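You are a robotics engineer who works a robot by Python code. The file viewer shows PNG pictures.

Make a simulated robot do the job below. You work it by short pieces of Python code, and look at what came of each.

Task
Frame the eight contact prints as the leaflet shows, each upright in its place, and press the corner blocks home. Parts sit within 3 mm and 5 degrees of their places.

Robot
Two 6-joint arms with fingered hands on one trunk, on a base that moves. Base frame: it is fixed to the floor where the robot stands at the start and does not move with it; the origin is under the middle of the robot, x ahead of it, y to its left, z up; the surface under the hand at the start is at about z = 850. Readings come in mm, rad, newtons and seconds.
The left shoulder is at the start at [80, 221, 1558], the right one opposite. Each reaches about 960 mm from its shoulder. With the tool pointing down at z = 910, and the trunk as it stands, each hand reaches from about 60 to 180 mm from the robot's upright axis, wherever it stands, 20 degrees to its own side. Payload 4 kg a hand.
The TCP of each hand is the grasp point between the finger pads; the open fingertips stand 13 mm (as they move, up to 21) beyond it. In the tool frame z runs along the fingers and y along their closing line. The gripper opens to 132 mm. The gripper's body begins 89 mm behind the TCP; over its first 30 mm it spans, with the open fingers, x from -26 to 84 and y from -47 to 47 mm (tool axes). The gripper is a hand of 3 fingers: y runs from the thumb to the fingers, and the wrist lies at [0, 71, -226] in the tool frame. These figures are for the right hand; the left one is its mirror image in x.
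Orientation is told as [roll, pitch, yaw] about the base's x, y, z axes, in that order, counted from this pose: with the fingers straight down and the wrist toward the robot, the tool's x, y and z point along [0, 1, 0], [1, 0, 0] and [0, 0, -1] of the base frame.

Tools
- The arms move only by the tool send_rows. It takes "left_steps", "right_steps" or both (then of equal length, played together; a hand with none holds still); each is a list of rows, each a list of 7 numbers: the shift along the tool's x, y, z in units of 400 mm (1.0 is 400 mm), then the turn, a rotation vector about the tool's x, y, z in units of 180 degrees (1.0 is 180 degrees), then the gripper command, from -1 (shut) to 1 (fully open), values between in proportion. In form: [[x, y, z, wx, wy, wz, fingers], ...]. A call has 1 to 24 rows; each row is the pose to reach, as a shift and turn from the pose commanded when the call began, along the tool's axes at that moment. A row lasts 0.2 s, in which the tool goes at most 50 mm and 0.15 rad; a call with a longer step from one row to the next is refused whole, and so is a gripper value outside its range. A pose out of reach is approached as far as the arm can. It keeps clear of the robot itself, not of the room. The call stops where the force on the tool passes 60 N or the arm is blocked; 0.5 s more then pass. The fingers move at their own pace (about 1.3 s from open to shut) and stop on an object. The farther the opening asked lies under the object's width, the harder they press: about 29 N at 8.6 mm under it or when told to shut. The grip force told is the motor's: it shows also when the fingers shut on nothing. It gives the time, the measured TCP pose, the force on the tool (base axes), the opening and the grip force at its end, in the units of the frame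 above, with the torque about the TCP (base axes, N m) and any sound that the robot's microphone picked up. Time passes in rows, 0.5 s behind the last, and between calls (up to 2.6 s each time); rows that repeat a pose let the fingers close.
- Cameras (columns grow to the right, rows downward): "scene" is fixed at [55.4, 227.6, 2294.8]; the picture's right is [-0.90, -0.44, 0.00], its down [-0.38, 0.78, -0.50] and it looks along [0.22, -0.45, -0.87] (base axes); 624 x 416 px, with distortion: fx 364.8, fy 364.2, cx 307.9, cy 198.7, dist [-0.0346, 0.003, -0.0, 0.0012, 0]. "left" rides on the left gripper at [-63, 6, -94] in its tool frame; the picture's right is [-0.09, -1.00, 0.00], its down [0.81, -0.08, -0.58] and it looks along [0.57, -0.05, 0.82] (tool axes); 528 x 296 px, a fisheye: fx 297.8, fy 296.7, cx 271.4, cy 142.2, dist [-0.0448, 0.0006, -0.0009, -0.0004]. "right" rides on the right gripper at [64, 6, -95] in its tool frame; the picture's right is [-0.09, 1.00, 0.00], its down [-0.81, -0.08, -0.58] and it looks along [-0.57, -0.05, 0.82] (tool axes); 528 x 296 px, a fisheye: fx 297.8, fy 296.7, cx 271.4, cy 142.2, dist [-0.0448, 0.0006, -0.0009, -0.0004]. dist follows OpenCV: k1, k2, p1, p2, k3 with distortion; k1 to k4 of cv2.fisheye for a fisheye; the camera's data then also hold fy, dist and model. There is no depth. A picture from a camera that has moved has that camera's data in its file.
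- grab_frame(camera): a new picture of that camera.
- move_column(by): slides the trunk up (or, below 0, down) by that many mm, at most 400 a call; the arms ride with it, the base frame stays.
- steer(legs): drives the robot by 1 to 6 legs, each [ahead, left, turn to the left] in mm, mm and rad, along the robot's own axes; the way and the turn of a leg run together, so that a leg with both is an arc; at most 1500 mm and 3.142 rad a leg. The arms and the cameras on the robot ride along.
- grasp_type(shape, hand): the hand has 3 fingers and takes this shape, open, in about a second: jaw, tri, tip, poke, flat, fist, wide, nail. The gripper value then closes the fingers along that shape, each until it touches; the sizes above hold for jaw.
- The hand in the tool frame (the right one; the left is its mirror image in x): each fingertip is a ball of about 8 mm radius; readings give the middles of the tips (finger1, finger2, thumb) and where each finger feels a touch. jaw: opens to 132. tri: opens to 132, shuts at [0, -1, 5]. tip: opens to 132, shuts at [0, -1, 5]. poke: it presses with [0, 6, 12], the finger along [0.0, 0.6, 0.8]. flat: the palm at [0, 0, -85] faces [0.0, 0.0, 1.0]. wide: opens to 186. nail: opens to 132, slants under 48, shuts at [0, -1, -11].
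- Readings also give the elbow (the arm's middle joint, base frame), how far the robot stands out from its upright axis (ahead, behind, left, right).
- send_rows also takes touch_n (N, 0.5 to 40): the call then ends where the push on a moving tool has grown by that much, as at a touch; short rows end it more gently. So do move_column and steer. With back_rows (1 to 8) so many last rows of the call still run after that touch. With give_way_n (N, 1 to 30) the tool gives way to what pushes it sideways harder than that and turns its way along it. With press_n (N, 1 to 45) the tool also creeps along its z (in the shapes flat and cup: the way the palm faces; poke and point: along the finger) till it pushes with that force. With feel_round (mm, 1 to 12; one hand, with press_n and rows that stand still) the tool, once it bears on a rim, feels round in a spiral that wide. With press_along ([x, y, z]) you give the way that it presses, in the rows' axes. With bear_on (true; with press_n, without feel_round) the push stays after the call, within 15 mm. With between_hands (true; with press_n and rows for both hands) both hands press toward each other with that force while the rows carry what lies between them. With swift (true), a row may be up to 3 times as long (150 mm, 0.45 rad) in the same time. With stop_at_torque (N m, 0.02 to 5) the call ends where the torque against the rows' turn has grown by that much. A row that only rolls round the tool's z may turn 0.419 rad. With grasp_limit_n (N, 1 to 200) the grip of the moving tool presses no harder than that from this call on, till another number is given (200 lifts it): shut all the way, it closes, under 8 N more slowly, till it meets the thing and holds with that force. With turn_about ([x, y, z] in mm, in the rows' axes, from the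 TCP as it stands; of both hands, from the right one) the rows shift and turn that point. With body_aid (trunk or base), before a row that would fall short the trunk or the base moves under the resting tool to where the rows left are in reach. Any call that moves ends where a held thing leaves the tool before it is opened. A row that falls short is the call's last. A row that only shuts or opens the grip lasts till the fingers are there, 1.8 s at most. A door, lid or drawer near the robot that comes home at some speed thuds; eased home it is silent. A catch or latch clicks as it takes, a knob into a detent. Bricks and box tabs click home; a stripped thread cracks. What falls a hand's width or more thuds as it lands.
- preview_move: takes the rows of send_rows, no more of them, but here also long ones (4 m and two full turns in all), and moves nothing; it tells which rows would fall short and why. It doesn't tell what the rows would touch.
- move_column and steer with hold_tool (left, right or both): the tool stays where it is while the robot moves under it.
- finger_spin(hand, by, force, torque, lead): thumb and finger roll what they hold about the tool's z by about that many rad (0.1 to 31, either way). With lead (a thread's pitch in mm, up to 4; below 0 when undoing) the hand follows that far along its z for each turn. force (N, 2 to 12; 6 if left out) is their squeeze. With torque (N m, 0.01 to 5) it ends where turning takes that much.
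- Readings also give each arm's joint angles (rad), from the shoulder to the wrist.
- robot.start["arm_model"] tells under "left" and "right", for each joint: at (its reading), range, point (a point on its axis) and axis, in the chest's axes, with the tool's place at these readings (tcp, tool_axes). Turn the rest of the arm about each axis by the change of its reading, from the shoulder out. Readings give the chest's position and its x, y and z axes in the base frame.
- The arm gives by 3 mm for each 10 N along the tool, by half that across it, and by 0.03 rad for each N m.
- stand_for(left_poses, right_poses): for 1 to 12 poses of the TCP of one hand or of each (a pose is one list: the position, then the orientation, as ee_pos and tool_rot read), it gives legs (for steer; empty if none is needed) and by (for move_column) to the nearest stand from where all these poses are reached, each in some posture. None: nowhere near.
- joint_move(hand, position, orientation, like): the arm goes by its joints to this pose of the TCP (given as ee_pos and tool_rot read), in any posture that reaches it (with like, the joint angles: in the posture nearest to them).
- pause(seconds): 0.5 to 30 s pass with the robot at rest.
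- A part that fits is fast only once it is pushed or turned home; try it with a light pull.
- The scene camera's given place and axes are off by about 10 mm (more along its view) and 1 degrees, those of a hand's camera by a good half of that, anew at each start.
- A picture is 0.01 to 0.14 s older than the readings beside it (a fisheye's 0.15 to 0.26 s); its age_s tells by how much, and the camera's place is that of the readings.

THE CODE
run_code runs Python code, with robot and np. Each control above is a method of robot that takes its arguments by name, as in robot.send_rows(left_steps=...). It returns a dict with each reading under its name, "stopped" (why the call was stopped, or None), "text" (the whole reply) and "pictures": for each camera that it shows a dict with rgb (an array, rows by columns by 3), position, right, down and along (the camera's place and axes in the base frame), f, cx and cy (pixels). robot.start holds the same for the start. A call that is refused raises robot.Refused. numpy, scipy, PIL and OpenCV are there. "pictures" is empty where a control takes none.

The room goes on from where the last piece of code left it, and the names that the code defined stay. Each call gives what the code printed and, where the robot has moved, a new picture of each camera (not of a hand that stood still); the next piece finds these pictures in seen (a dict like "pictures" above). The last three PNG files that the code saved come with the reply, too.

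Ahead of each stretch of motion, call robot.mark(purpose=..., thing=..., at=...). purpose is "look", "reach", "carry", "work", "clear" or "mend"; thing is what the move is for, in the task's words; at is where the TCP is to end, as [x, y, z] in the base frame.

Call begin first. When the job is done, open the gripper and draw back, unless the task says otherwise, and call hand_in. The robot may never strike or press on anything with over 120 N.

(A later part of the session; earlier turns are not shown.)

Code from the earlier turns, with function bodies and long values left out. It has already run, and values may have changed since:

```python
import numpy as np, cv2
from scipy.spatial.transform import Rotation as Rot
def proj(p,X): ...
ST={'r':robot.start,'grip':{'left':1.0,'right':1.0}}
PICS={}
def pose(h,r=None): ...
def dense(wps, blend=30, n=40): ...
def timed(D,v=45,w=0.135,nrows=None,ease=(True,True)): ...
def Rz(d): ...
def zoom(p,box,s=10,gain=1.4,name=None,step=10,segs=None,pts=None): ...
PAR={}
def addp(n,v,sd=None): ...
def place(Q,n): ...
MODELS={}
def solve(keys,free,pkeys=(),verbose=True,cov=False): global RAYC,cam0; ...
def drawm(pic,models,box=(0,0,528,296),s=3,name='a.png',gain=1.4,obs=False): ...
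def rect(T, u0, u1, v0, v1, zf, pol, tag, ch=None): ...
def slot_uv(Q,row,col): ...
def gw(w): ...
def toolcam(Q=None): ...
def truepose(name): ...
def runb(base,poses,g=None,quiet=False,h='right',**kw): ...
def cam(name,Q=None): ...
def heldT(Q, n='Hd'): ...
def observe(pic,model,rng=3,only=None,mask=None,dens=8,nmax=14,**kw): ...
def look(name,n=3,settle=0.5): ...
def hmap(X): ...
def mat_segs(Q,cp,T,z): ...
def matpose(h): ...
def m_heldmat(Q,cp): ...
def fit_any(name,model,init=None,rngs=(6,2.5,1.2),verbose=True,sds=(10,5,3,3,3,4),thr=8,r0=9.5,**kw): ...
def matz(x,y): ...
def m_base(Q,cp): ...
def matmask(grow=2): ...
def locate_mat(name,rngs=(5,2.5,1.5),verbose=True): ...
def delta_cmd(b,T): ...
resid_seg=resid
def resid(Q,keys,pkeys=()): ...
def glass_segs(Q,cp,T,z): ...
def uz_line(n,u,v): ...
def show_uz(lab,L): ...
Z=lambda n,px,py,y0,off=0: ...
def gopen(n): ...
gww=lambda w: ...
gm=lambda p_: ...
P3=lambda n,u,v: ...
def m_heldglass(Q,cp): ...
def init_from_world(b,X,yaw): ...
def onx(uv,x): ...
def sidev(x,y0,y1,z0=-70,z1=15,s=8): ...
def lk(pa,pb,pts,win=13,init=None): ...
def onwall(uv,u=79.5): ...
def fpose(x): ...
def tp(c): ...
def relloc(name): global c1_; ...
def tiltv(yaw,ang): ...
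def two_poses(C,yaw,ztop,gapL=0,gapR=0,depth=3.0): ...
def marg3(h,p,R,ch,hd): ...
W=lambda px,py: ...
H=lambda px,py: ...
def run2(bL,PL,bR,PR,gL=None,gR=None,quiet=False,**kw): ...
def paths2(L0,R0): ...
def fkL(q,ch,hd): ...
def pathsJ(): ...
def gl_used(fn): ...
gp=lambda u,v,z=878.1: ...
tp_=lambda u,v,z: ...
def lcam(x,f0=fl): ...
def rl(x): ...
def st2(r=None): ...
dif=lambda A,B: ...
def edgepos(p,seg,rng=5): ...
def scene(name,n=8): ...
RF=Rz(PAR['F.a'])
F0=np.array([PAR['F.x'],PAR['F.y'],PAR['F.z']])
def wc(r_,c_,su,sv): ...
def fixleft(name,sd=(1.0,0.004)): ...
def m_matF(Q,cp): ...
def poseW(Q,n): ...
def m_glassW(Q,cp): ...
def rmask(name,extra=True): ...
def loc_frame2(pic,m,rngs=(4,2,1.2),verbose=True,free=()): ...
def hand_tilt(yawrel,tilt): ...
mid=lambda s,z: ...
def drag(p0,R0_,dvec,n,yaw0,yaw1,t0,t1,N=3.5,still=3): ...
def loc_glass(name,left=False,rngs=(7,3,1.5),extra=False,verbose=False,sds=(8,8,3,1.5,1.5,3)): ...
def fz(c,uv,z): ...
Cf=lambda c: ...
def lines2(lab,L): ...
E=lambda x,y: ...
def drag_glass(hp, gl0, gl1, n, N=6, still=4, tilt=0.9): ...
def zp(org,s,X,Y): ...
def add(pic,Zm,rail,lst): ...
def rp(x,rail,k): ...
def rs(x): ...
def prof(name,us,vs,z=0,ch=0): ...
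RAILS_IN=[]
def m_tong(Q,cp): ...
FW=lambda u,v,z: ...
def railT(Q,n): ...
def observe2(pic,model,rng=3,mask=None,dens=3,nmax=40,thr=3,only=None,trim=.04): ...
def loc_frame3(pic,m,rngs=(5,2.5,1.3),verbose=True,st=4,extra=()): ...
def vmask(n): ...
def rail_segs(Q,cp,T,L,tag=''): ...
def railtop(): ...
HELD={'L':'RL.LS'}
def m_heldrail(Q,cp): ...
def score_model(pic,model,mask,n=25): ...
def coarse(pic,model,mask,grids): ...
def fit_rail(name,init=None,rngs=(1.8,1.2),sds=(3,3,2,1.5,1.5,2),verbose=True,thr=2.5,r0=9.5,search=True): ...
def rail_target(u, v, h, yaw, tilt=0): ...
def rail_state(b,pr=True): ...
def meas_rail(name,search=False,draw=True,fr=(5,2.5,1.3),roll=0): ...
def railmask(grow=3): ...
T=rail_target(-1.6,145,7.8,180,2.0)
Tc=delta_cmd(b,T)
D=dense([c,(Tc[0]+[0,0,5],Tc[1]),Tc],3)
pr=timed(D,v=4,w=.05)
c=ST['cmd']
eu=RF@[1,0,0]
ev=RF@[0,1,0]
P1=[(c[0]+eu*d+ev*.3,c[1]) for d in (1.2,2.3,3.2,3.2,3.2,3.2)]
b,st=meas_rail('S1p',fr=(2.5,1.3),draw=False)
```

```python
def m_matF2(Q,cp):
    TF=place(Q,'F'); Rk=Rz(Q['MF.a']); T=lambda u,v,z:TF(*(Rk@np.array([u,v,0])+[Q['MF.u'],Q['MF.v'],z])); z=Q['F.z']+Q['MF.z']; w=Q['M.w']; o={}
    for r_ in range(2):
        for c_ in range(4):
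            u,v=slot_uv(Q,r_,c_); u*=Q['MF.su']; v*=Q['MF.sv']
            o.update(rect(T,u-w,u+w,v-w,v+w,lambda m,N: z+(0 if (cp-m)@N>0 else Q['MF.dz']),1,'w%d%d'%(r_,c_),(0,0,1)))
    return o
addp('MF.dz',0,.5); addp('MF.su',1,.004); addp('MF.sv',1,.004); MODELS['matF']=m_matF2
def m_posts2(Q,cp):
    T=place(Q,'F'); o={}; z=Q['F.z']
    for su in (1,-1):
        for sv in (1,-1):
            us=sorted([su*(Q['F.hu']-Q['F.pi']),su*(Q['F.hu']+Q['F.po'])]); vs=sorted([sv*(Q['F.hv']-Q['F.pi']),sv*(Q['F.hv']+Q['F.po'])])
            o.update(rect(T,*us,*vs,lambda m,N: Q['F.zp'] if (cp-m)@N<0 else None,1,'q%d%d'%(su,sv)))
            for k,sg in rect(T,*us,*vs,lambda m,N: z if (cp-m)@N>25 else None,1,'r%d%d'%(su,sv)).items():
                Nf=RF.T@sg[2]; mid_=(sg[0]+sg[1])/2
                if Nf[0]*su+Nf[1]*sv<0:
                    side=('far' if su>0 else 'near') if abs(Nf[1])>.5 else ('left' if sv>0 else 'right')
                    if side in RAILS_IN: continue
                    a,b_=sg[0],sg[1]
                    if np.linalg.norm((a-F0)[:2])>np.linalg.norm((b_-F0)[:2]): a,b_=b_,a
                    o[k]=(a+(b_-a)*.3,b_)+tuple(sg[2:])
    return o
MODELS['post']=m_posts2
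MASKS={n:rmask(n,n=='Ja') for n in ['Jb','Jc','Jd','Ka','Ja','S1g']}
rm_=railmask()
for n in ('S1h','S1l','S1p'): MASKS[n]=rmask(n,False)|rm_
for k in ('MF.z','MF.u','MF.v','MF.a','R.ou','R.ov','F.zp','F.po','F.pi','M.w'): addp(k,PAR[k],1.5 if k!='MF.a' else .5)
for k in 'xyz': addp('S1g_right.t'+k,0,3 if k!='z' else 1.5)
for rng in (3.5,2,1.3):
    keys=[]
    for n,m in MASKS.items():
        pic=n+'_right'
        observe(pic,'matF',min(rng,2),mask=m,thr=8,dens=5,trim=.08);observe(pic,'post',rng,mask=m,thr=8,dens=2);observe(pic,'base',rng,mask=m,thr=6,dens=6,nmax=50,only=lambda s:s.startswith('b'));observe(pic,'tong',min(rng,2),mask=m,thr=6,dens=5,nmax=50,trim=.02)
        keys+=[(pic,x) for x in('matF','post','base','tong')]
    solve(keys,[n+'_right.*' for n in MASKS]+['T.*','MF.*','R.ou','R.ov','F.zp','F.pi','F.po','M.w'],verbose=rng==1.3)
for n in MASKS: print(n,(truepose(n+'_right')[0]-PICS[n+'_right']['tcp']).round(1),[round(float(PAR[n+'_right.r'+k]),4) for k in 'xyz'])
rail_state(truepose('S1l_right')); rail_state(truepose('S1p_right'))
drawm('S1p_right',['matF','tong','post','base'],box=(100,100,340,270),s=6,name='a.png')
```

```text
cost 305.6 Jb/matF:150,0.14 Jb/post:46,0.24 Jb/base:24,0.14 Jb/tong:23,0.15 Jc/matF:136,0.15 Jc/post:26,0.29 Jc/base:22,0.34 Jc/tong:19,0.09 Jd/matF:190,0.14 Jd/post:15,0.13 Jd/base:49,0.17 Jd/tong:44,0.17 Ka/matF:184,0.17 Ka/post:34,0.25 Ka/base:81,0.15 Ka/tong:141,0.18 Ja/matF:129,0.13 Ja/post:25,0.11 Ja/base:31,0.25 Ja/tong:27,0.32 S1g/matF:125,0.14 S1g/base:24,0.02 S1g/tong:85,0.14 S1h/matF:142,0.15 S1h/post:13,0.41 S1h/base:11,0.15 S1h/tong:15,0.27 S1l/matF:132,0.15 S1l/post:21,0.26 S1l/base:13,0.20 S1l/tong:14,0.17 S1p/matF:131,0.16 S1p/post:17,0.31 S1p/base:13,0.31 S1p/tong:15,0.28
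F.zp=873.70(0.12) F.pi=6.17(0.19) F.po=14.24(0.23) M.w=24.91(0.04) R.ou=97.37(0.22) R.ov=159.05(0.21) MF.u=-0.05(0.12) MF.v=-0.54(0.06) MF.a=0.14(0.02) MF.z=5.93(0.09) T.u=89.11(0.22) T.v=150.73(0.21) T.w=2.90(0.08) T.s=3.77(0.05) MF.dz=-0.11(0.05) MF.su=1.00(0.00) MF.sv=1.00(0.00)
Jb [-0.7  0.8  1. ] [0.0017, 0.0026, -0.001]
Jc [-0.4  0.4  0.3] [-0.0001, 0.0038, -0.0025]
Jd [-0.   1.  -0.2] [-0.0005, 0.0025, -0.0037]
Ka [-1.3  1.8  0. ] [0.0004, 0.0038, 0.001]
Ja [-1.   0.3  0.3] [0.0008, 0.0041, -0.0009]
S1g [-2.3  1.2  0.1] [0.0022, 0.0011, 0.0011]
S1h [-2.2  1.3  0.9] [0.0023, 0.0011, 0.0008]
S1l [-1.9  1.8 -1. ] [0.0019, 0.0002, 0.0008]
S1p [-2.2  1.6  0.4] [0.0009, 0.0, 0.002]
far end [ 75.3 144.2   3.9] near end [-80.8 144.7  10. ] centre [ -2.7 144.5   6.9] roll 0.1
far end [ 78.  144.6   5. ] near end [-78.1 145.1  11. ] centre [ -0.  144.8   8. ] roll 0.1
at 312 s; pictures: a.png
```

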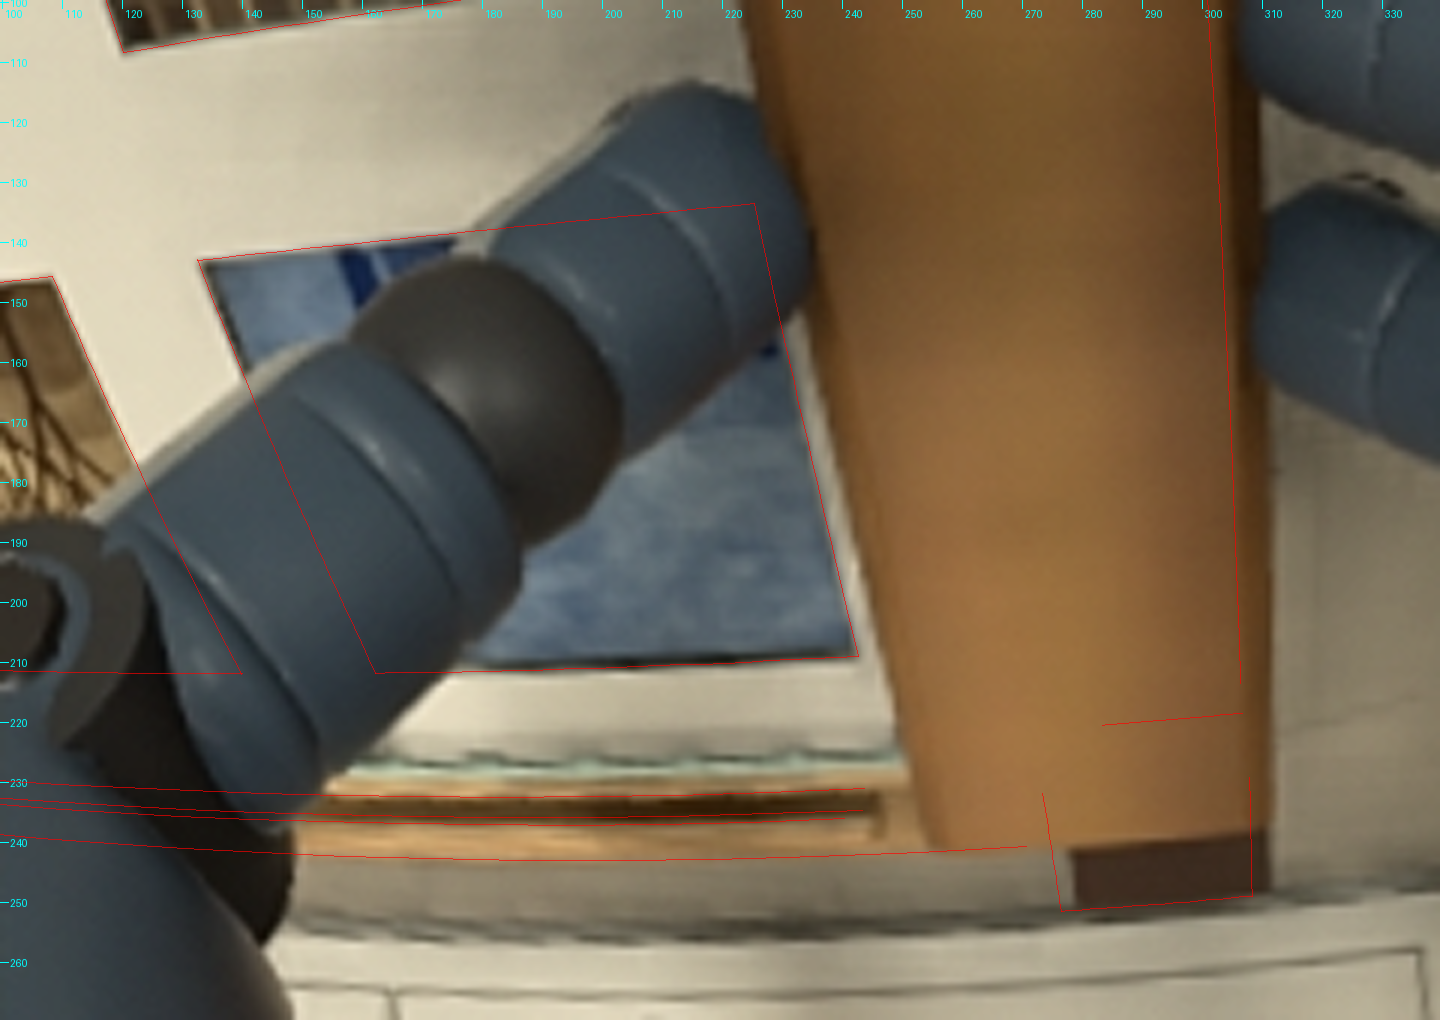

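```python
addp('F.hu',PAR['F.hu'],1.5); addp('F.hv',PAR['F.hv']+1,1.5); addp('F.pi',5.55,.01)
addp('F.po',14.8,1); addp('T.w',2.0,.15)
for rng in (3.5,2,1.3):
    keys=[]
    for n,m in MASKS.items():
        pic=n+'_right'
        observe(pic,'matF',min(rng,2),mask=m,thr=8,dens=5,trim=.08);observe(pic,'post',rng,mask=m,thr=8,dens=1.5,trim=.06);observe(pic,'base',rng,mask=m,thr=6,dens=6,nmax=50,only=lambda s:s.startswith('b'));observe(pic,'tong',min(rng,2),mask=m,thr=6,dens=5,nmax=50,trim=.02)
        keys+=[(pic,x) for x in('matF','post','base','tong')]
    solve(keys,[n+'_right.*' for n in MASKS]+['T.*','MF.*','R.ou','R.ov','F.zp','F.po','F.hu','F.hv','M.w'],verbose=rng==1.3)
for n in MASKS: print(n,(truepose(n+'_right')[0]-PICS[n+'_right']['tcp']).round(1),[round(float(PAR[n+'_right.r'+k]),4) for k in 'xyz'])
for n in MASKS: print(n,resid_seg(n+'_right','post'),resid_seg(n+'_right','tong'),resid_seg(n+'_right','base'))
rail_state(truepose('S1l_right')); rail_state(truepose('S1p_right'))
drawm('S1p_right',['matF','tong','post','base'],box=(100,100,340,270),s=6,name='a.png')
drawm('Jc_right',['matF','tong','post','base'],box=(190,110,350,250),s=8,name='b.png')
drawm('Ka_right',['matF','tong','post','base'],box=(110,100,230,190),s=10,name='c.png')
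```

```text
cost 338.2 Jb/matF:150,0.13 Jb/post:46,0.30 Jb/base:24,0.09 Jb/tong:23,0.15 Jc/matF:136,0.15 Jc/post:25,0.49 Jc/base:21,0.55 Jc/tong:19,0.13 Jd/matF:189,0.14 Jd/post:18,0.19 Jd/base:49,0.17 Jd/tong:44,0.16 Ka/matF:184,0.16 Ka/post:40,0.31 Ka/base:81,0.18 Ka/tong:137,0.18 Ja/matF:129,0.14 Ja/post:17,0.08 Ja/base:31,0.13 Ja/tong:27,0.21 S1g/matF:124,0.13 S1g/base:24,0.03 S1g/tong:84,0.16 S1h/matF:141,0.15 S1h/post:11,0.32 S1h/base:12,0.22 S1h/tong:15,0.30 S1l/matF:132,0.14 S1l/post:19,0.45 S1l/base:13,0.01 S1l/tong:14,0.10 S1p/matF:131,0.15 S1p/post:19,0.22 S1p/base:13,0.28 S1p/tong:15,0.18
F.hu=84.21(0.33) F.hv=144.36(0.20) F.zp=877.73(0.17) F.po=12.43(0.19) M.w=24.87(0.04) R.ou=98.21(0.34) R.ov=159.09(0.21) MF.u=0.51(0.28) MF.v=-0.57(0.06) MF.a=0.16(0.02) MF.z=6.29(0.09) T.u=89.59(0.33) T.v=150.45(0.21) T.w=2.55(0.07) T.s=3.76(0.05) MF.dz=-0.13(0.05) MF.su=1.00(0.00) MF.sv=1.00(0.00)
Jb [-0.   0.6  1. ] [0.0009, 0.0023, -0.0008]
Jc [0.1 0.2 0.6] [0.0002, 0.0045, -0.0017]
Jd [ 0.6  1.  -0. ] [-0.0005, 0.0028, -0.0032]
Ka [-0.8  1.9  0.1] [-0.0001, 0.002, 0.0011]
Ja [-0.4  0.   0.2] [0.0005, 0.003, -0.0007]
S1g [-1.8  0.7  0.2] [0.0028, 0.0001, 0.0021]
S1h [-1.6  1.1  1.1] [0.0027, 0.0018, 0.0012]
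S1l [-1.3  1.7 -0.6] [0.0027, 0.0008, 0.0008]
S1p [-1.6  1.4  0.6] [0.0012, 0.0004, 0.0024]
Jb {'q11f': (12, 0.05, 0.19), 'q11l': (9, 0.07, 0.1), 'r11n': (7, 0.01, 0.11), 'r11r': (6, 0.47, 0.03), 'q1-1f': (5, -0.75, 0.08), 'r1-1n': (4, -0.81, 1.28), 'r1-1l': (3, -1.0, 0.44)} {'far-1s': (23, -0.03, 0.23)} {'bf': (21, -0.0, 0.12), 'bl': (3, -0.35, 0.02)}
Jc {'q11f': (12, 0.58, 0.19), 'r11n': (8, -0.04, 0.13), 'r1-1l': (5, -0.51, 0.12)} {'far-1s': (19, 0.06, 0.12)} {'bf': (10, -0.11, 0.63), 'bl': (11, -0.18, 0.14)}
Jd {'q11f': (8, 0.12, 0.14), 'r11n': (3, -0.08, 0.05), 'r11r': (7, 0.0, 0.13)} {'far-1s': (31, 0.04, 0.29), 'left-1b': (7, -0.0, 0.07), 'left-1s': (6, 0.0, 0.07)} {'bf': (37, -0.01, 0.14), 'bl': (8, 0.07, 0.1), 'br': (4, 0.91, 0.23)}
Ka {'q1-1f': (12, -1.0, 0.13), 'q1-1r': (12, -0.08, 0.07), 'r1-1n': (8, -0.04, 0.13), 'r1-1l': (8, -0.22, 0.05)} {'far-1b': (37, 0.01, 0.19), 'far-1s': (30, -0.11, 0.37), 'left-1b': (11, -0.08, 0.13), 'left-1s': (16, -0.14, 0.13), 'right1b': (22, 0.2, 0.17), 'right1s': (21, -0.05, 0.21)} {'bf': (38, 0.08, 0.21), 'bl': (19, 0.12, 0.15), 'br': (24, 0.13, 0.1)}
Ja {'q11r': (9, -0.11, 0.15), 'r11n': (8, 0.06, 0.11)} {'far-1b': (12, -0.14, 0.15), 'far-1s': (15, -0.12, 0.23)} {'bf': (14, 0.07, 0.14), 'bl': (17, -0.0, 0.11)}
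S1g {} {'far-1b': (17, 0.29, 0.17), 'far-1s': (25, -0.09, 0.24), 'left1b': (21, 0.01, 0.08), 'left1s': (21, 0.05, 0.05)} {'bf': (24, 0.05, 0.1)}
S1h {'q1-1f': (3, 0.53, 0.09), 'r1-1l': (8, 0.35, 0.52)} {'far-1s': (15, 0.02, 0.31)} {'bf': (12, -0.11, 0.21)}
S1l {'q11f': (12, -0.34, 0.36), 'r1-1l': (7, 0.78, 0.35)} {'far-1s': (14, -0.01, 0.09)} {'bf': (13, -0.06, 0.08)}
S1p {'q11f': (12, -0.03, 0.17), 'r1-1l': (7, 0.55, 0.34)} {'far-1s': (15, 0.13, 0.2)} {'bf': (13, -0.1, 0.18)}
far end [ 75.9 144.1   4.2] near end [-80.2 144.5  10.4] centre [ -2.1 144.3   7.3] roll 0.1
far end [ 78.6 144.4   5.2] near end [-77.5 144.8  11.2] centre [  0.6 144.6   8.2] roll 0.1
at 312 s; pictures: a.png, b.png, c.png
```

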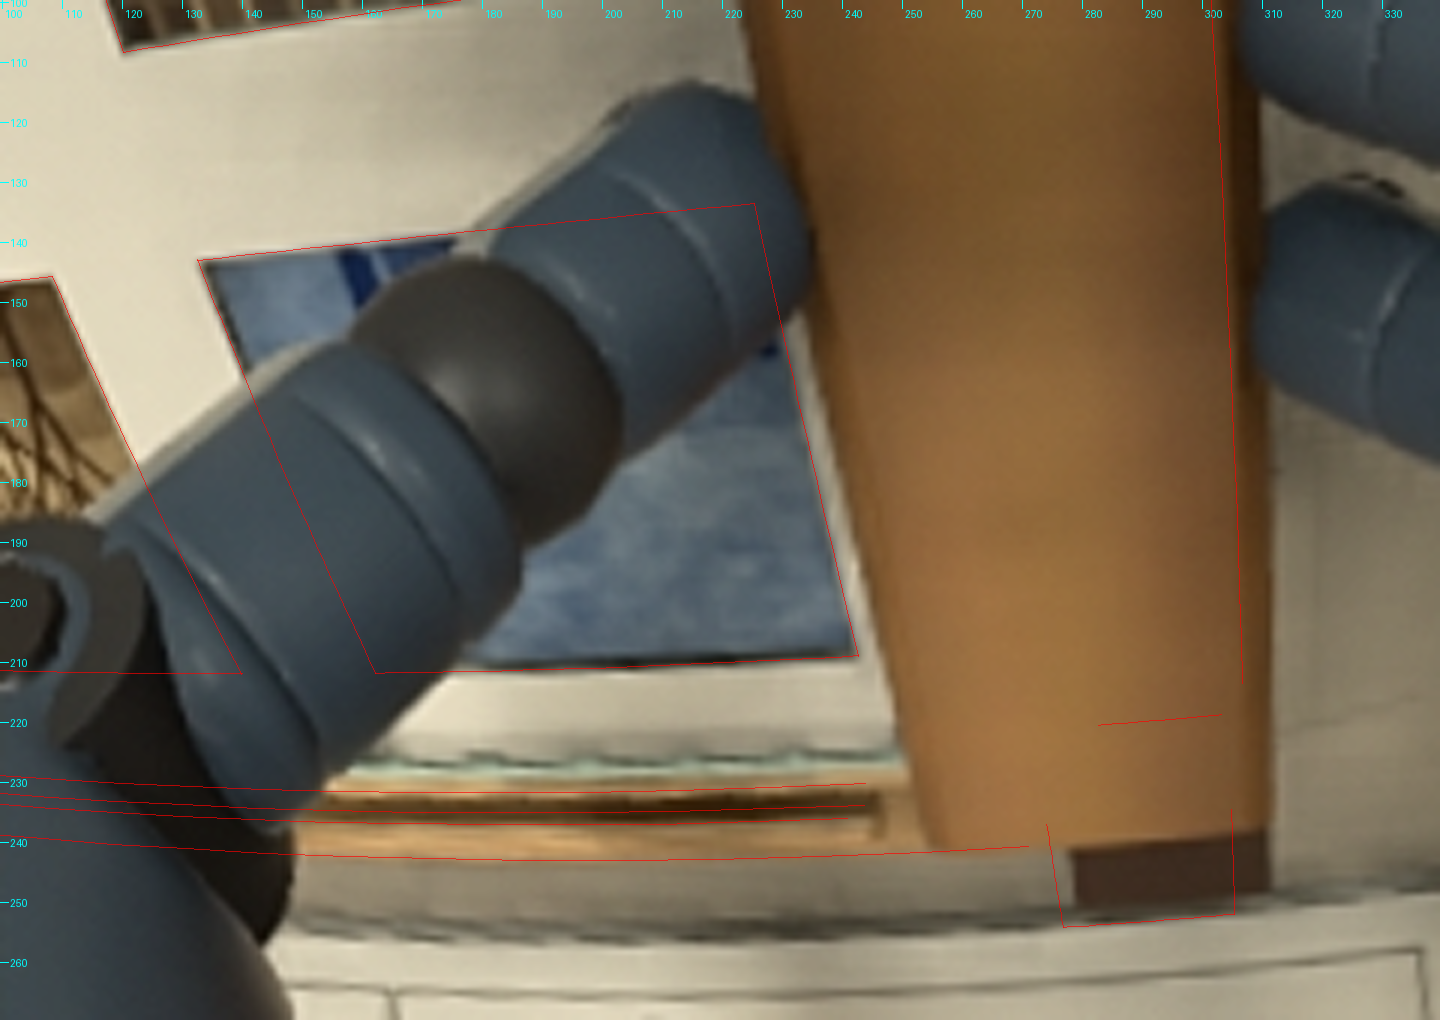

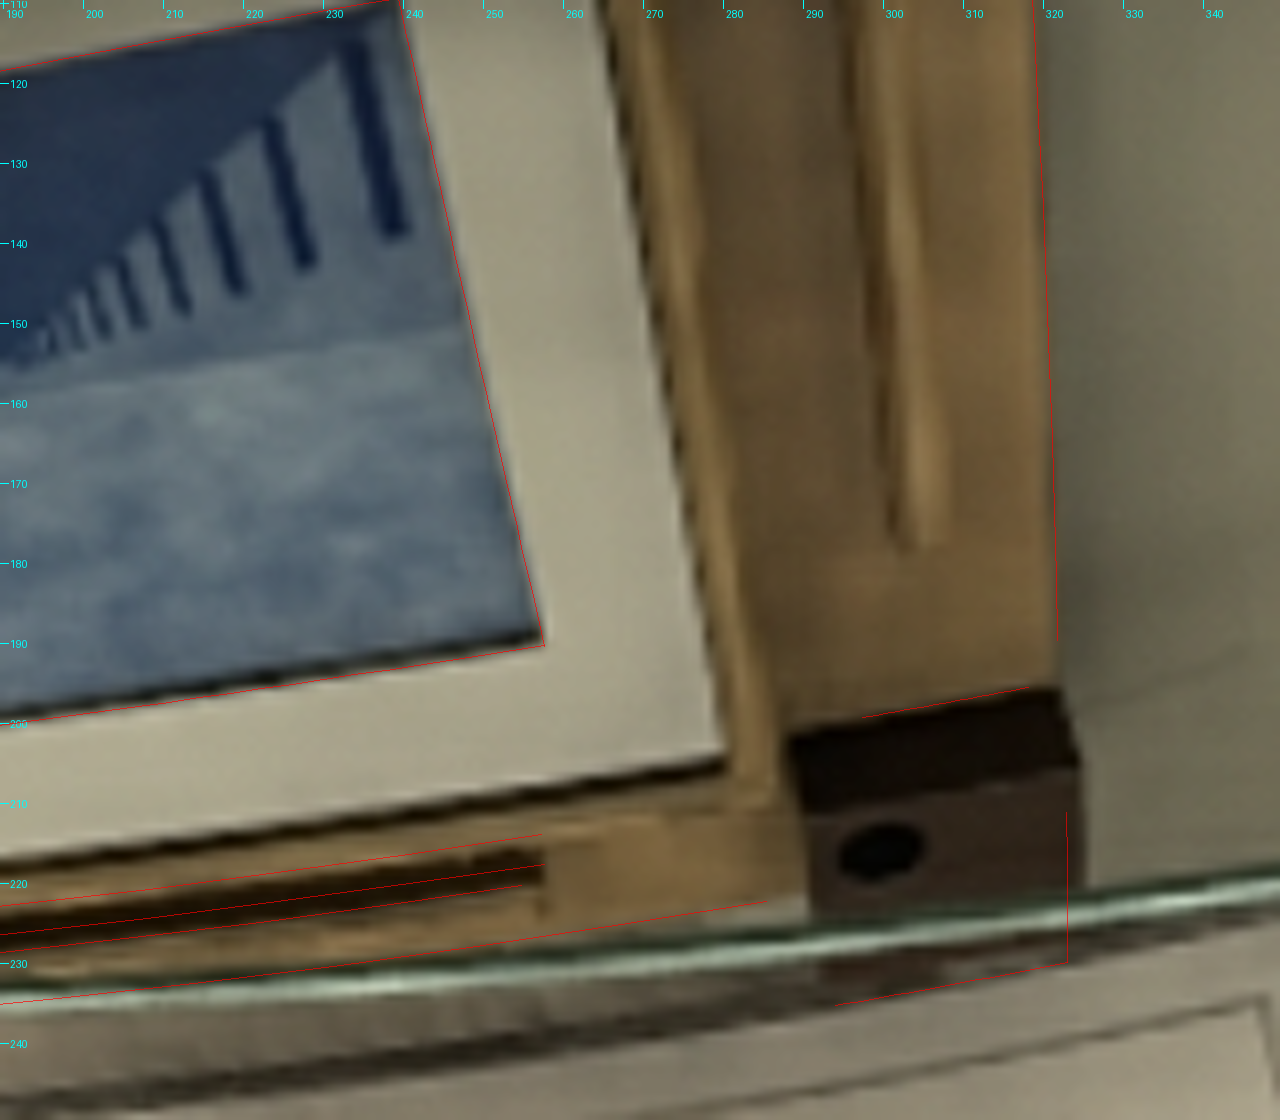

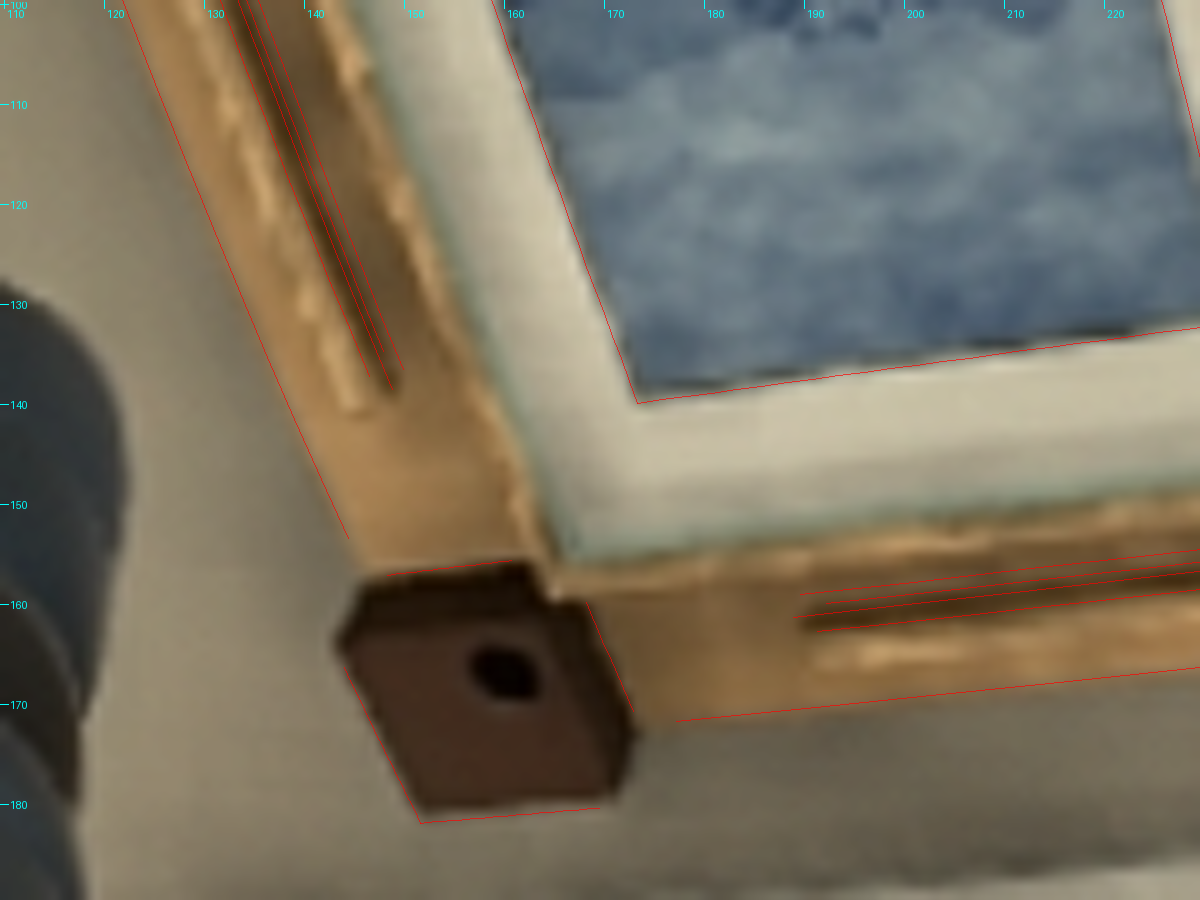

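```python
for k,v,sd in (('F.hu',84.06,.2),('F.hv',144.88,.2),('F.pi',5.55,.2),('F.po',15.3,.3),('F.zp',873.6,.2),('T.u',89.4,.4),('T.v',150.2,.4),('T.w',2.0,.1),('T.s',3.8,.1),('R.ou',98.8,.6),('R.ov',159.6,.6),('MF.z',6.0,.5),('MF.u',0,1),('MF.v',-.7,1),('MF.a',.1,.4)): addp(k,v,sd)
_mp2=m_posts2
def m_posts3(Q,cp):
    o=_mp2(Q,cp)
    for k in list(o):
        if k in('q11f','q1-1f') and SKIPF[0]: del o[k]
    return o
SKIPF=[True]; MODELS['post']=m_posts3
POST=['Ka','S1g','S1h','S1l','S1p']
rm1=railmask(1)
for rng in (3.5,2,1.3):
    keys=[]
    for n in POST:
        pic=n+'_right'; m=MASKS[n]; m1=m if n in('Ka','S1g') else rmask(n,False)|(rm1&(np.arange(296)[:,None]<243))
        observe(pic,'matF',min(rng,2),mask=m,thr=8,dens=5,trim=.08);observe2(pic,'post',rng,mask=m1,thr=8,dens=1,trim=.06);observe(pic,'base',rng,mask=m,thr=6,dens=6,nmax=50,only=lambda s:s.startswith('b'));observe(pic,'tong',min(rng,2),mask=m,thr=6,dens=5,nmax=50,trim=.02)
        keys+=[(pic,x) for x in('matF','post','base','tong')]
    solve(keys,[n+'_right.*' for n in POST]+['T.u','T.v','MF.*','R.ou','R.ov','F.po','M.w'],verbose=rng==1.3)
for n in POST: print(n,(truepose(n+'_right')[0]-PICS[n+'_right']['tcp']).round(1),[round(float(PAR[n+'_right.r'+k]),4) for k in 'xyz'])
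for n in POST: print(n,resid_seg(n+'_right','post'),resid_seg(n+'_right','tong'),resid_seg(n+'_right','base'))
rail_state(truepose('S1l_right')); rail_state(truepose('S1p_right'))
drawm('S1p_right',['matF','tong','post','base'],box=(100,100,340,270),s=6,name='a.png')
```

```text
cost 141.4 Ka/matF:184,0.15 Ka/post:48,0.08 Ka/base:81,0.20 Ka/tong:139,0.16 S1g/matF:125,0.14 S1g/base:46,0.14 S1g/tong:84,0.15 S1h/matF:141,0.14 S1h/post:14,0.08 S1h/base:12,0.13 S1h/tong:14,0.30 S1l/matF:132,0.14 S1l/post:33,0.09 S1l/base:13,0.13 S1l/tong:14,0.13 S1p/matF:131,0.14 S1p/post:25,0.10 S1p/base:13,0.17 S1p/tong:15,0.16
F.po=15.10(0.08) M.w=24.78(0.02) R.ou=98.38(0.12) R.ov=159.70(0.10) MF.u=0.49(0.14) MF.v=-0.89(0.08) MF.a=0.03(0.03) MF.z=6.79(0.09) T.u=89.17(0.12) T.v=150.03(0.09) MF.dz=-0.03(0.06) MF.su=1.00(0.00) MF.sv=1.00(0.00)
Ka [-0.7  1.5  0.3] [0.0015, 0.0034, -0.0004]
S1g [-1.  -0.3  0.1] [0.0019, 0.0007, 0.0001]
S1h [-1.   0.4  1.2] [0.0019, 0.0035, -0.001]
S1l [-0.8  1.1 -0.5] [0.0013, 0.0034, -0.0008]
S1p [-1.   0.8  0.7] [0.0002, 0.0028, 0.0001]
Ka {'q1-1r': (20, -0.01, 0.05), 'r1-1n': (14, -0.05, 0.12), 'r1-1l': (14, -0.1, 0.1)} {'far-1b': (37, 0.03, 0.13), 'far-1s': (32, -0.16, 0.38), 'left-1b': (12, 0.04, 0.49), 'left-1s': (16, -0.17, 0.12), 'right1b': (22, 0.03, 0.15), 'right1s': (20, -0.16, 0.09)} {'bf': (38, 0.02, 0.11), 'bl': (19, -0.23, 0.17), 'br': (24, -0.2, 0.08)}
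S1g {} {'far-1b': (17, 0.22, 0.2), 'far-1s': (25, -0.12, 0.19), 'left1b': (21, -0.11, 0.06), 'left1s': (21, -0.06, 0.04)} {'bf': (25, 0.04, 0.1), 'bl': (21, 0.28, 0.07)}
S1h {'r1-1l': (14, -0.21, 0.27)} {'far-1s': (14, -0.05, 0.23)} {'bf': (12, 0.0, 0.19)}
S1l {'q11l': (8, -0.06, 0.04), 'q11r': (11, 0.01, 0.04), 'r1-1l': (14, -0.17, 0.68)} {'far-1s': (14, 0.0, 0.08)} {'bf': (13, -0.06, 0.12)}
S1p {'q11l': (4, 0.1, 0.0), 'q11r': (7, 0.08, 0.08), 'r1-1l': (14, -0.22, 0.65)} {'far-1s': (15, 0.06, 0.18)} {'bf': (13, -0.07, 0.16)}
far end [ 76.3 143.3   4.1] near end [-79.7 144.   10.7] centre [ -1.7 143.6   7.4] roll 0.1
far end [ 79.1 143.5   5.1] near end [-77.  144.3  11.5] centre [  1.  143.9   8.3] roll 0.1
at 312 s; pictures: a.png
```

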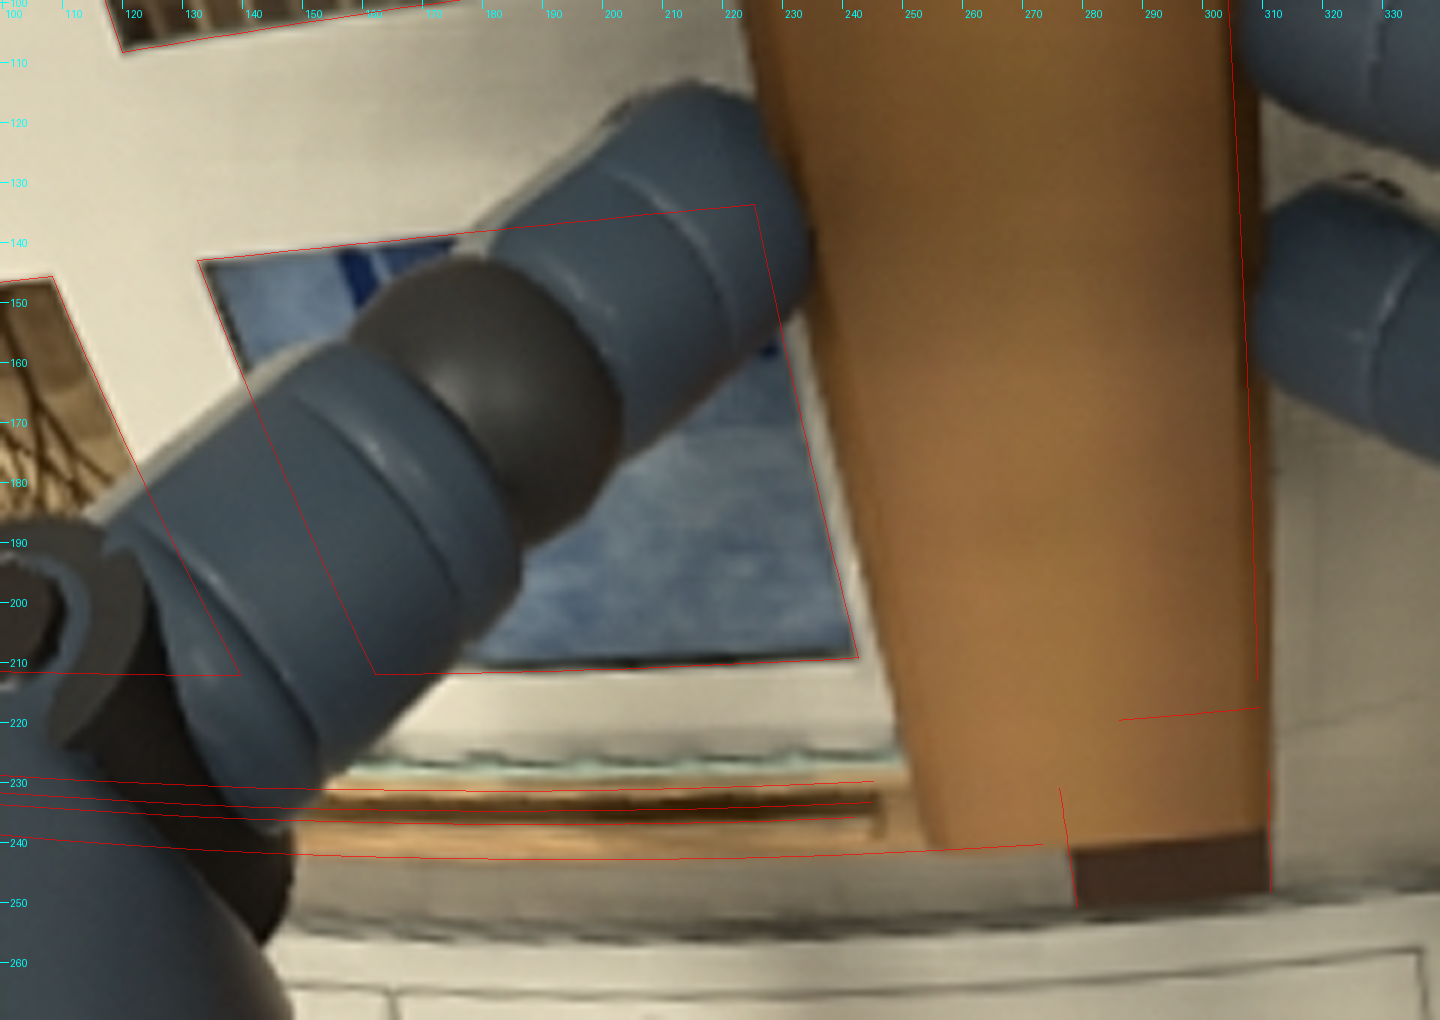

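```python
b=truepose('S1p_right'); c=ST['cmd']
T1=delta_cmd(b,rail_target(0.5,144.4,5.6,180,0.3)); T2=delta_cmd(b,rail_target(0.4,144.4,2.6,180,0.0))
from scipy.spatial.transform import Slerp
def lerp(A,B,n):
    S=Slerp([0,1],Rot.from_matrix([A[1],B[1]])); return [(A[0]+(B[0]-A[0])*t,S(t).as_matrix()) for t in np.linspace(0,1,n+1)[1:]]
pr=lerp(c,T1,3)+lerp(T1,T2,3)+[T2]
r=runb(c,pr,touch_n=3.0); ST['cmd']=T2
def loc_frame3(pic,m,rngs=(5,2.5,1.3),verbose=True,st=4,extra=(),m1=None):
    for k in 'xyz': addp(pic+'.t'+k,PAR[pic+'.t'+k],st if k!='z' else 1.5)
    for rng in rngs:
        observe(pic,'matF',rng,mask=m,thr=8,dens=5,trim=.08); observe2(pic,'post',min(rng+.7,3.5),mask=m if m1 is None else m1,thr=8,dens=1,trim=.06); observe(pic,'base',min(rng,3),mask=m,thr=6,dens=6,nmax=50,only=lambda s:s.startswith('b')); observe(pic,'tong',min(rng,2),mask=m,thr=6,dens=5,nmax=50,trim=.02)
        solve([(pic,x) for x in('matF','post','base','tong')],[pic+'.*']+list(extra),verbose=verbose and rng==rngs[-1])
    b=truepose(pic); print('true-reading',(b[0]-PICS[pic]['tcp']).round(1)); return b
def railmask(grow=3):
    o_,Rm=heldT(PAR); c=toolcam(); h2=PAR['RL.hs']+PAR['RL.cz']; L=PAR[HELD['L']]; W=PAR['RL.W']; m=np.zeros((296,528),np.uint8); Lu_=L-PAR['RL.ten']
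    def strip(a0,a1,ws,zs):
        A=np.linspace(a0,a1,40)
        for x0,x1 in zip(A[:-1],A[1:]):
            X=np.array([o_+Rm@[a,w,z] for a in(x0,x1) for w in ws for z in zs]); uv=proj(c,X)
            if (uv>-2000).all() and (X[:,0]<75).all(): cv2.fillConvexPoly(m,cv2.convexHull(uv.round().astype(np.int32)),1)
    strip(-Lu_,Lu_,(-W,W),(-11,-2)); strip(-Lu_+2.6,Lu_-2.6,(-W+2.6,W-2.6),(-2,0)); strip(-L,L,(-W,5),(-h2,-11))
    return (cv2.dilate(m,np.ones((2*grow+1,)*2,np.uint8)) if grow else m)>0
def meas_rail(name,search=False,draw=True,fr=(5,2.5,1.3),roll=0,settle=.5):
    pk=look(name,settle=settle); pic=name+'_right'
    ini=[PAR['Hd.'+k] for k in 'xyzpqa']; ini[3]=roll
    fit_rail(name,ini,sds=(2,1,.7,.25,1,1),search=search)
    b=loc_frame3(pic,rmask(name,False)|railmask(3),rngs=fr,m1=rmask(name,False)|railmask(1)); st=rail_state(b)
    print('F',ST['r']['right_contact_force'],'T',ST['r']['right_wrist_torque'])
    if draw:
        drawm(pic,['matF','tong','post','base'],name='a.png'); drawm(name+'_tool',['heldrail'],box=(130,0,430,296),s=3,name='b.png')
    return b,st
b,st=meas_rail('S1m',fr=(2.5,1.3))
```

```text
t 313.6 stop: None | pos [752.9, -190.2, 885.2] rpy [ 0.3 -0.3 94.8] F [0.8, 1.2, -0.1] T [0.04, 0.02, -0.02] w 27.5 gf 16.0
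    right_touch: [[12.2, 16.2, 5.0], [-12.1, 15.6, 4.1], [0.1, -14.6, 3.8]]
    right joints allow a turn about the tool's z of: [0.524, -1.222]
cost 34.2 S1/heldrail:109,0.25
Hd.x=-0.44(0.33) Hd.y=-0.20(0.02) Hd.z=-1.27(0.11) Hd.p=0.19(0.22) Hd.q=-0.40(0.17) Hd.a=0.37(0.03)
cost 20.4 S1m/matF:129,0.14 S1m/post:33,0.12 S1m/base:13,0.12 S1m/tong:15,0.19

true-reading [-0.5  1.2  1.2]
far end [ 78.4 143.9   3.1] near end [-77.7 144.3   3.1] centre [  0.4 144.1   3.1] roll -0.3
F [0.9, 0.7, 0.0] T [0.06, 0.01, 0.04]
at 314 s; pictures: scene, right, a.png, b.png
```

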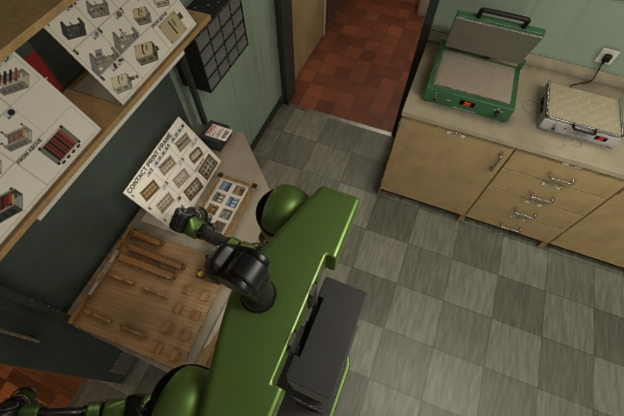

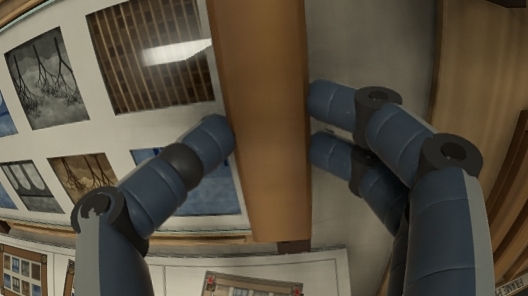

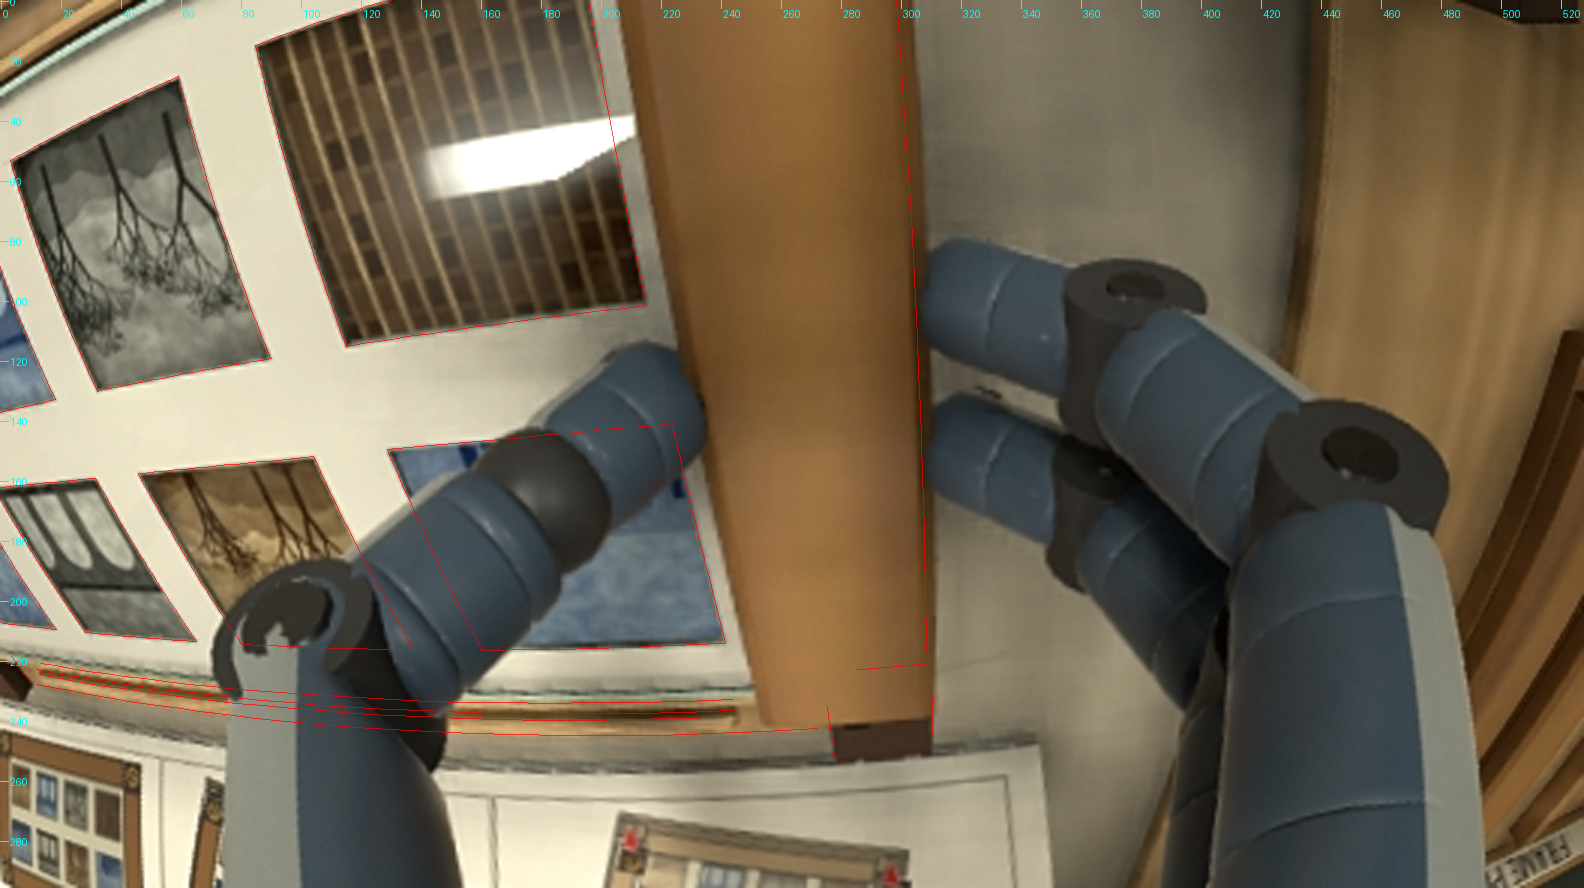

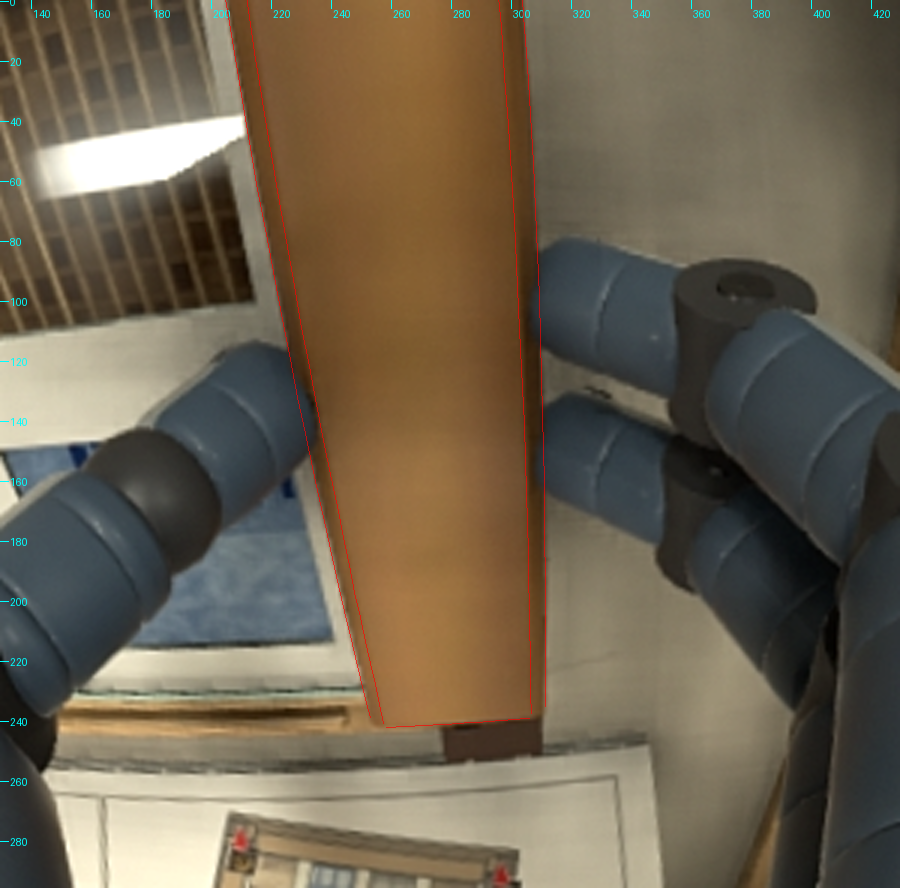

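```python
c=ST['cmd']; up=lambda T,z:(T[0]+np.array([0,0,z]),T[1])
robot.mark(purpose='clear',thing='short rail',at=[float(x) for x in pose('right')[0]+[0,0,45]])
r=runb(c,[c,up(c,.5),up(c,1),up(c,6),up(c,18),up(c,34),up(c,45)],g=[gw(36),gw(41),gw(41),gw(41),gw(41),gw(41),gw(41)]); ST['cmd']=up(c,45); print(r.get('sound'), [l for l in r['text'].split('\n') if 'sound' in l or 'hear' in l])
def m_railF(side):
    def f(Q,cp):
        n='P'+side; Rm=RF@Rot.from_euler('xyz',np.radians([Q[n+'.p'],Q[n+'.q'],Q[n+'.a']])).as_matrix(); o_=F0+RF@np.array([Q[n+'.u'],Q[n+'.v'],Q[n+'.z']])
        return rail_segs(Q,cp,lambda a,w,z:o_+Rm@np.array([a,w,z],float),Q['RL.LS' if side in('left','right') else 'RL.LL'])
    return f
SEAT={'left':(0,144.6,180),'right':(0,-144.6,0),'far':(83.7,0,90),'near':(-83.7,0,-90)}
for sd_,(u,v,a) in SEAT.items():
    for k,x,sd in zip('uvzpqa',(u,v,0,0,0,a),(1.5,1.5,3,.4,1.5,1)): addp('P'+sd_+'.'+k,x,sd)
    MODELS['P'+sd_]=m_railF(sd_)
def seatmask(pic,sides,grow=2):
    c=cam(pic); m=np.zeros((296,528),np.uint8)
    for sd_ in sides:
        u,v,a=SEAT[sd_]; L=PAR['RL.LS' if sd_ in('left','right') else 'RL.LL']; Rm=RF@Rz(a); o_=FW(u,v,0)
        for (a0,a1,ws,zs) in ((-L+9.7,L-9.7,(-15.5,15.5),(8,19)),(-L,L,(-15.5,5),(0,8.3))):
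            A=np.linspace(a0,a1,30)
            for x0,x1 in zip(A[:-1],A[1:]):
                X=np.array([o_+Rm@[aa,w,z] for aa in(x0,x1) for w in ws for z in zs]); uv=proj(c,X)
                if (np.abs(uv)<1500).all() and ((X-c['position'])@c['along']>10).all(): cv2.fillConvexPoly(m,cv2.convexHull(uv.round().astype(np.int32)),1)
    return cv2.dilate(m,np.ones((2*grow+1,)*2,np.uint8))>0
def check_rail(name,side,draw=True):
    pic=name+'_right'; m=rmask(name,False); sm=seatmask(pic,RAILS_IN,4)
    b=loc_frame3(pic,m|sm,rngs=(4,2,1.3))
    coarse(pic,'P'+side,m,{'P'+side+'.z':[0,1.5,3,4.5],'P'+side+('.v' if side in('left','right') else '.u'):np.arange(-1.6,1.7,.4)})
    for rng in (1.8,1.2):
        observe2(pic,'P'+side,rng,mask=m,thr=2.5,dens=3,nmax=60); solve([(pic,'P'+side)],['P'+side+'.*'],verbose=rng==1.2)
    if draw: drawm(pic,['P'+side,'post'],name='a.png')
    return b
RAILS_IN.append('left'); look('S1r'); b=check_rail('S1r','left')
```

```text
t 316.8 stop: None | pos [752.1, -189.0, 930.3] rpy [ 0.3 -0.3 94.8] F [0.3, -0.3, -0.1] T [0.03, -0.02, 0.03] w 40.4 gf 0.1
    right joints allow a turn about the tool's z of: [0.349, -1.222]
None []
cost 31.8 S1r/matF:208,0.14 S1r/post:72,0.13 S1r/base:11,0.12 S1r/tong:23,0.17

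true-reading [-1.2  0.1  1. ]
cost 32.8 S1r/Pleft:147,0.24
Pleft.u=1.67(0.29) Pleft.v=144.17(0.10) Pleft.z=-1.09(0.19) Pleft.p=0.26(0.34) Pleft.q=0.55(0.33) Pleft.a=179.92(0.04)
at 317 s; pictures: scene, right, a.png
```

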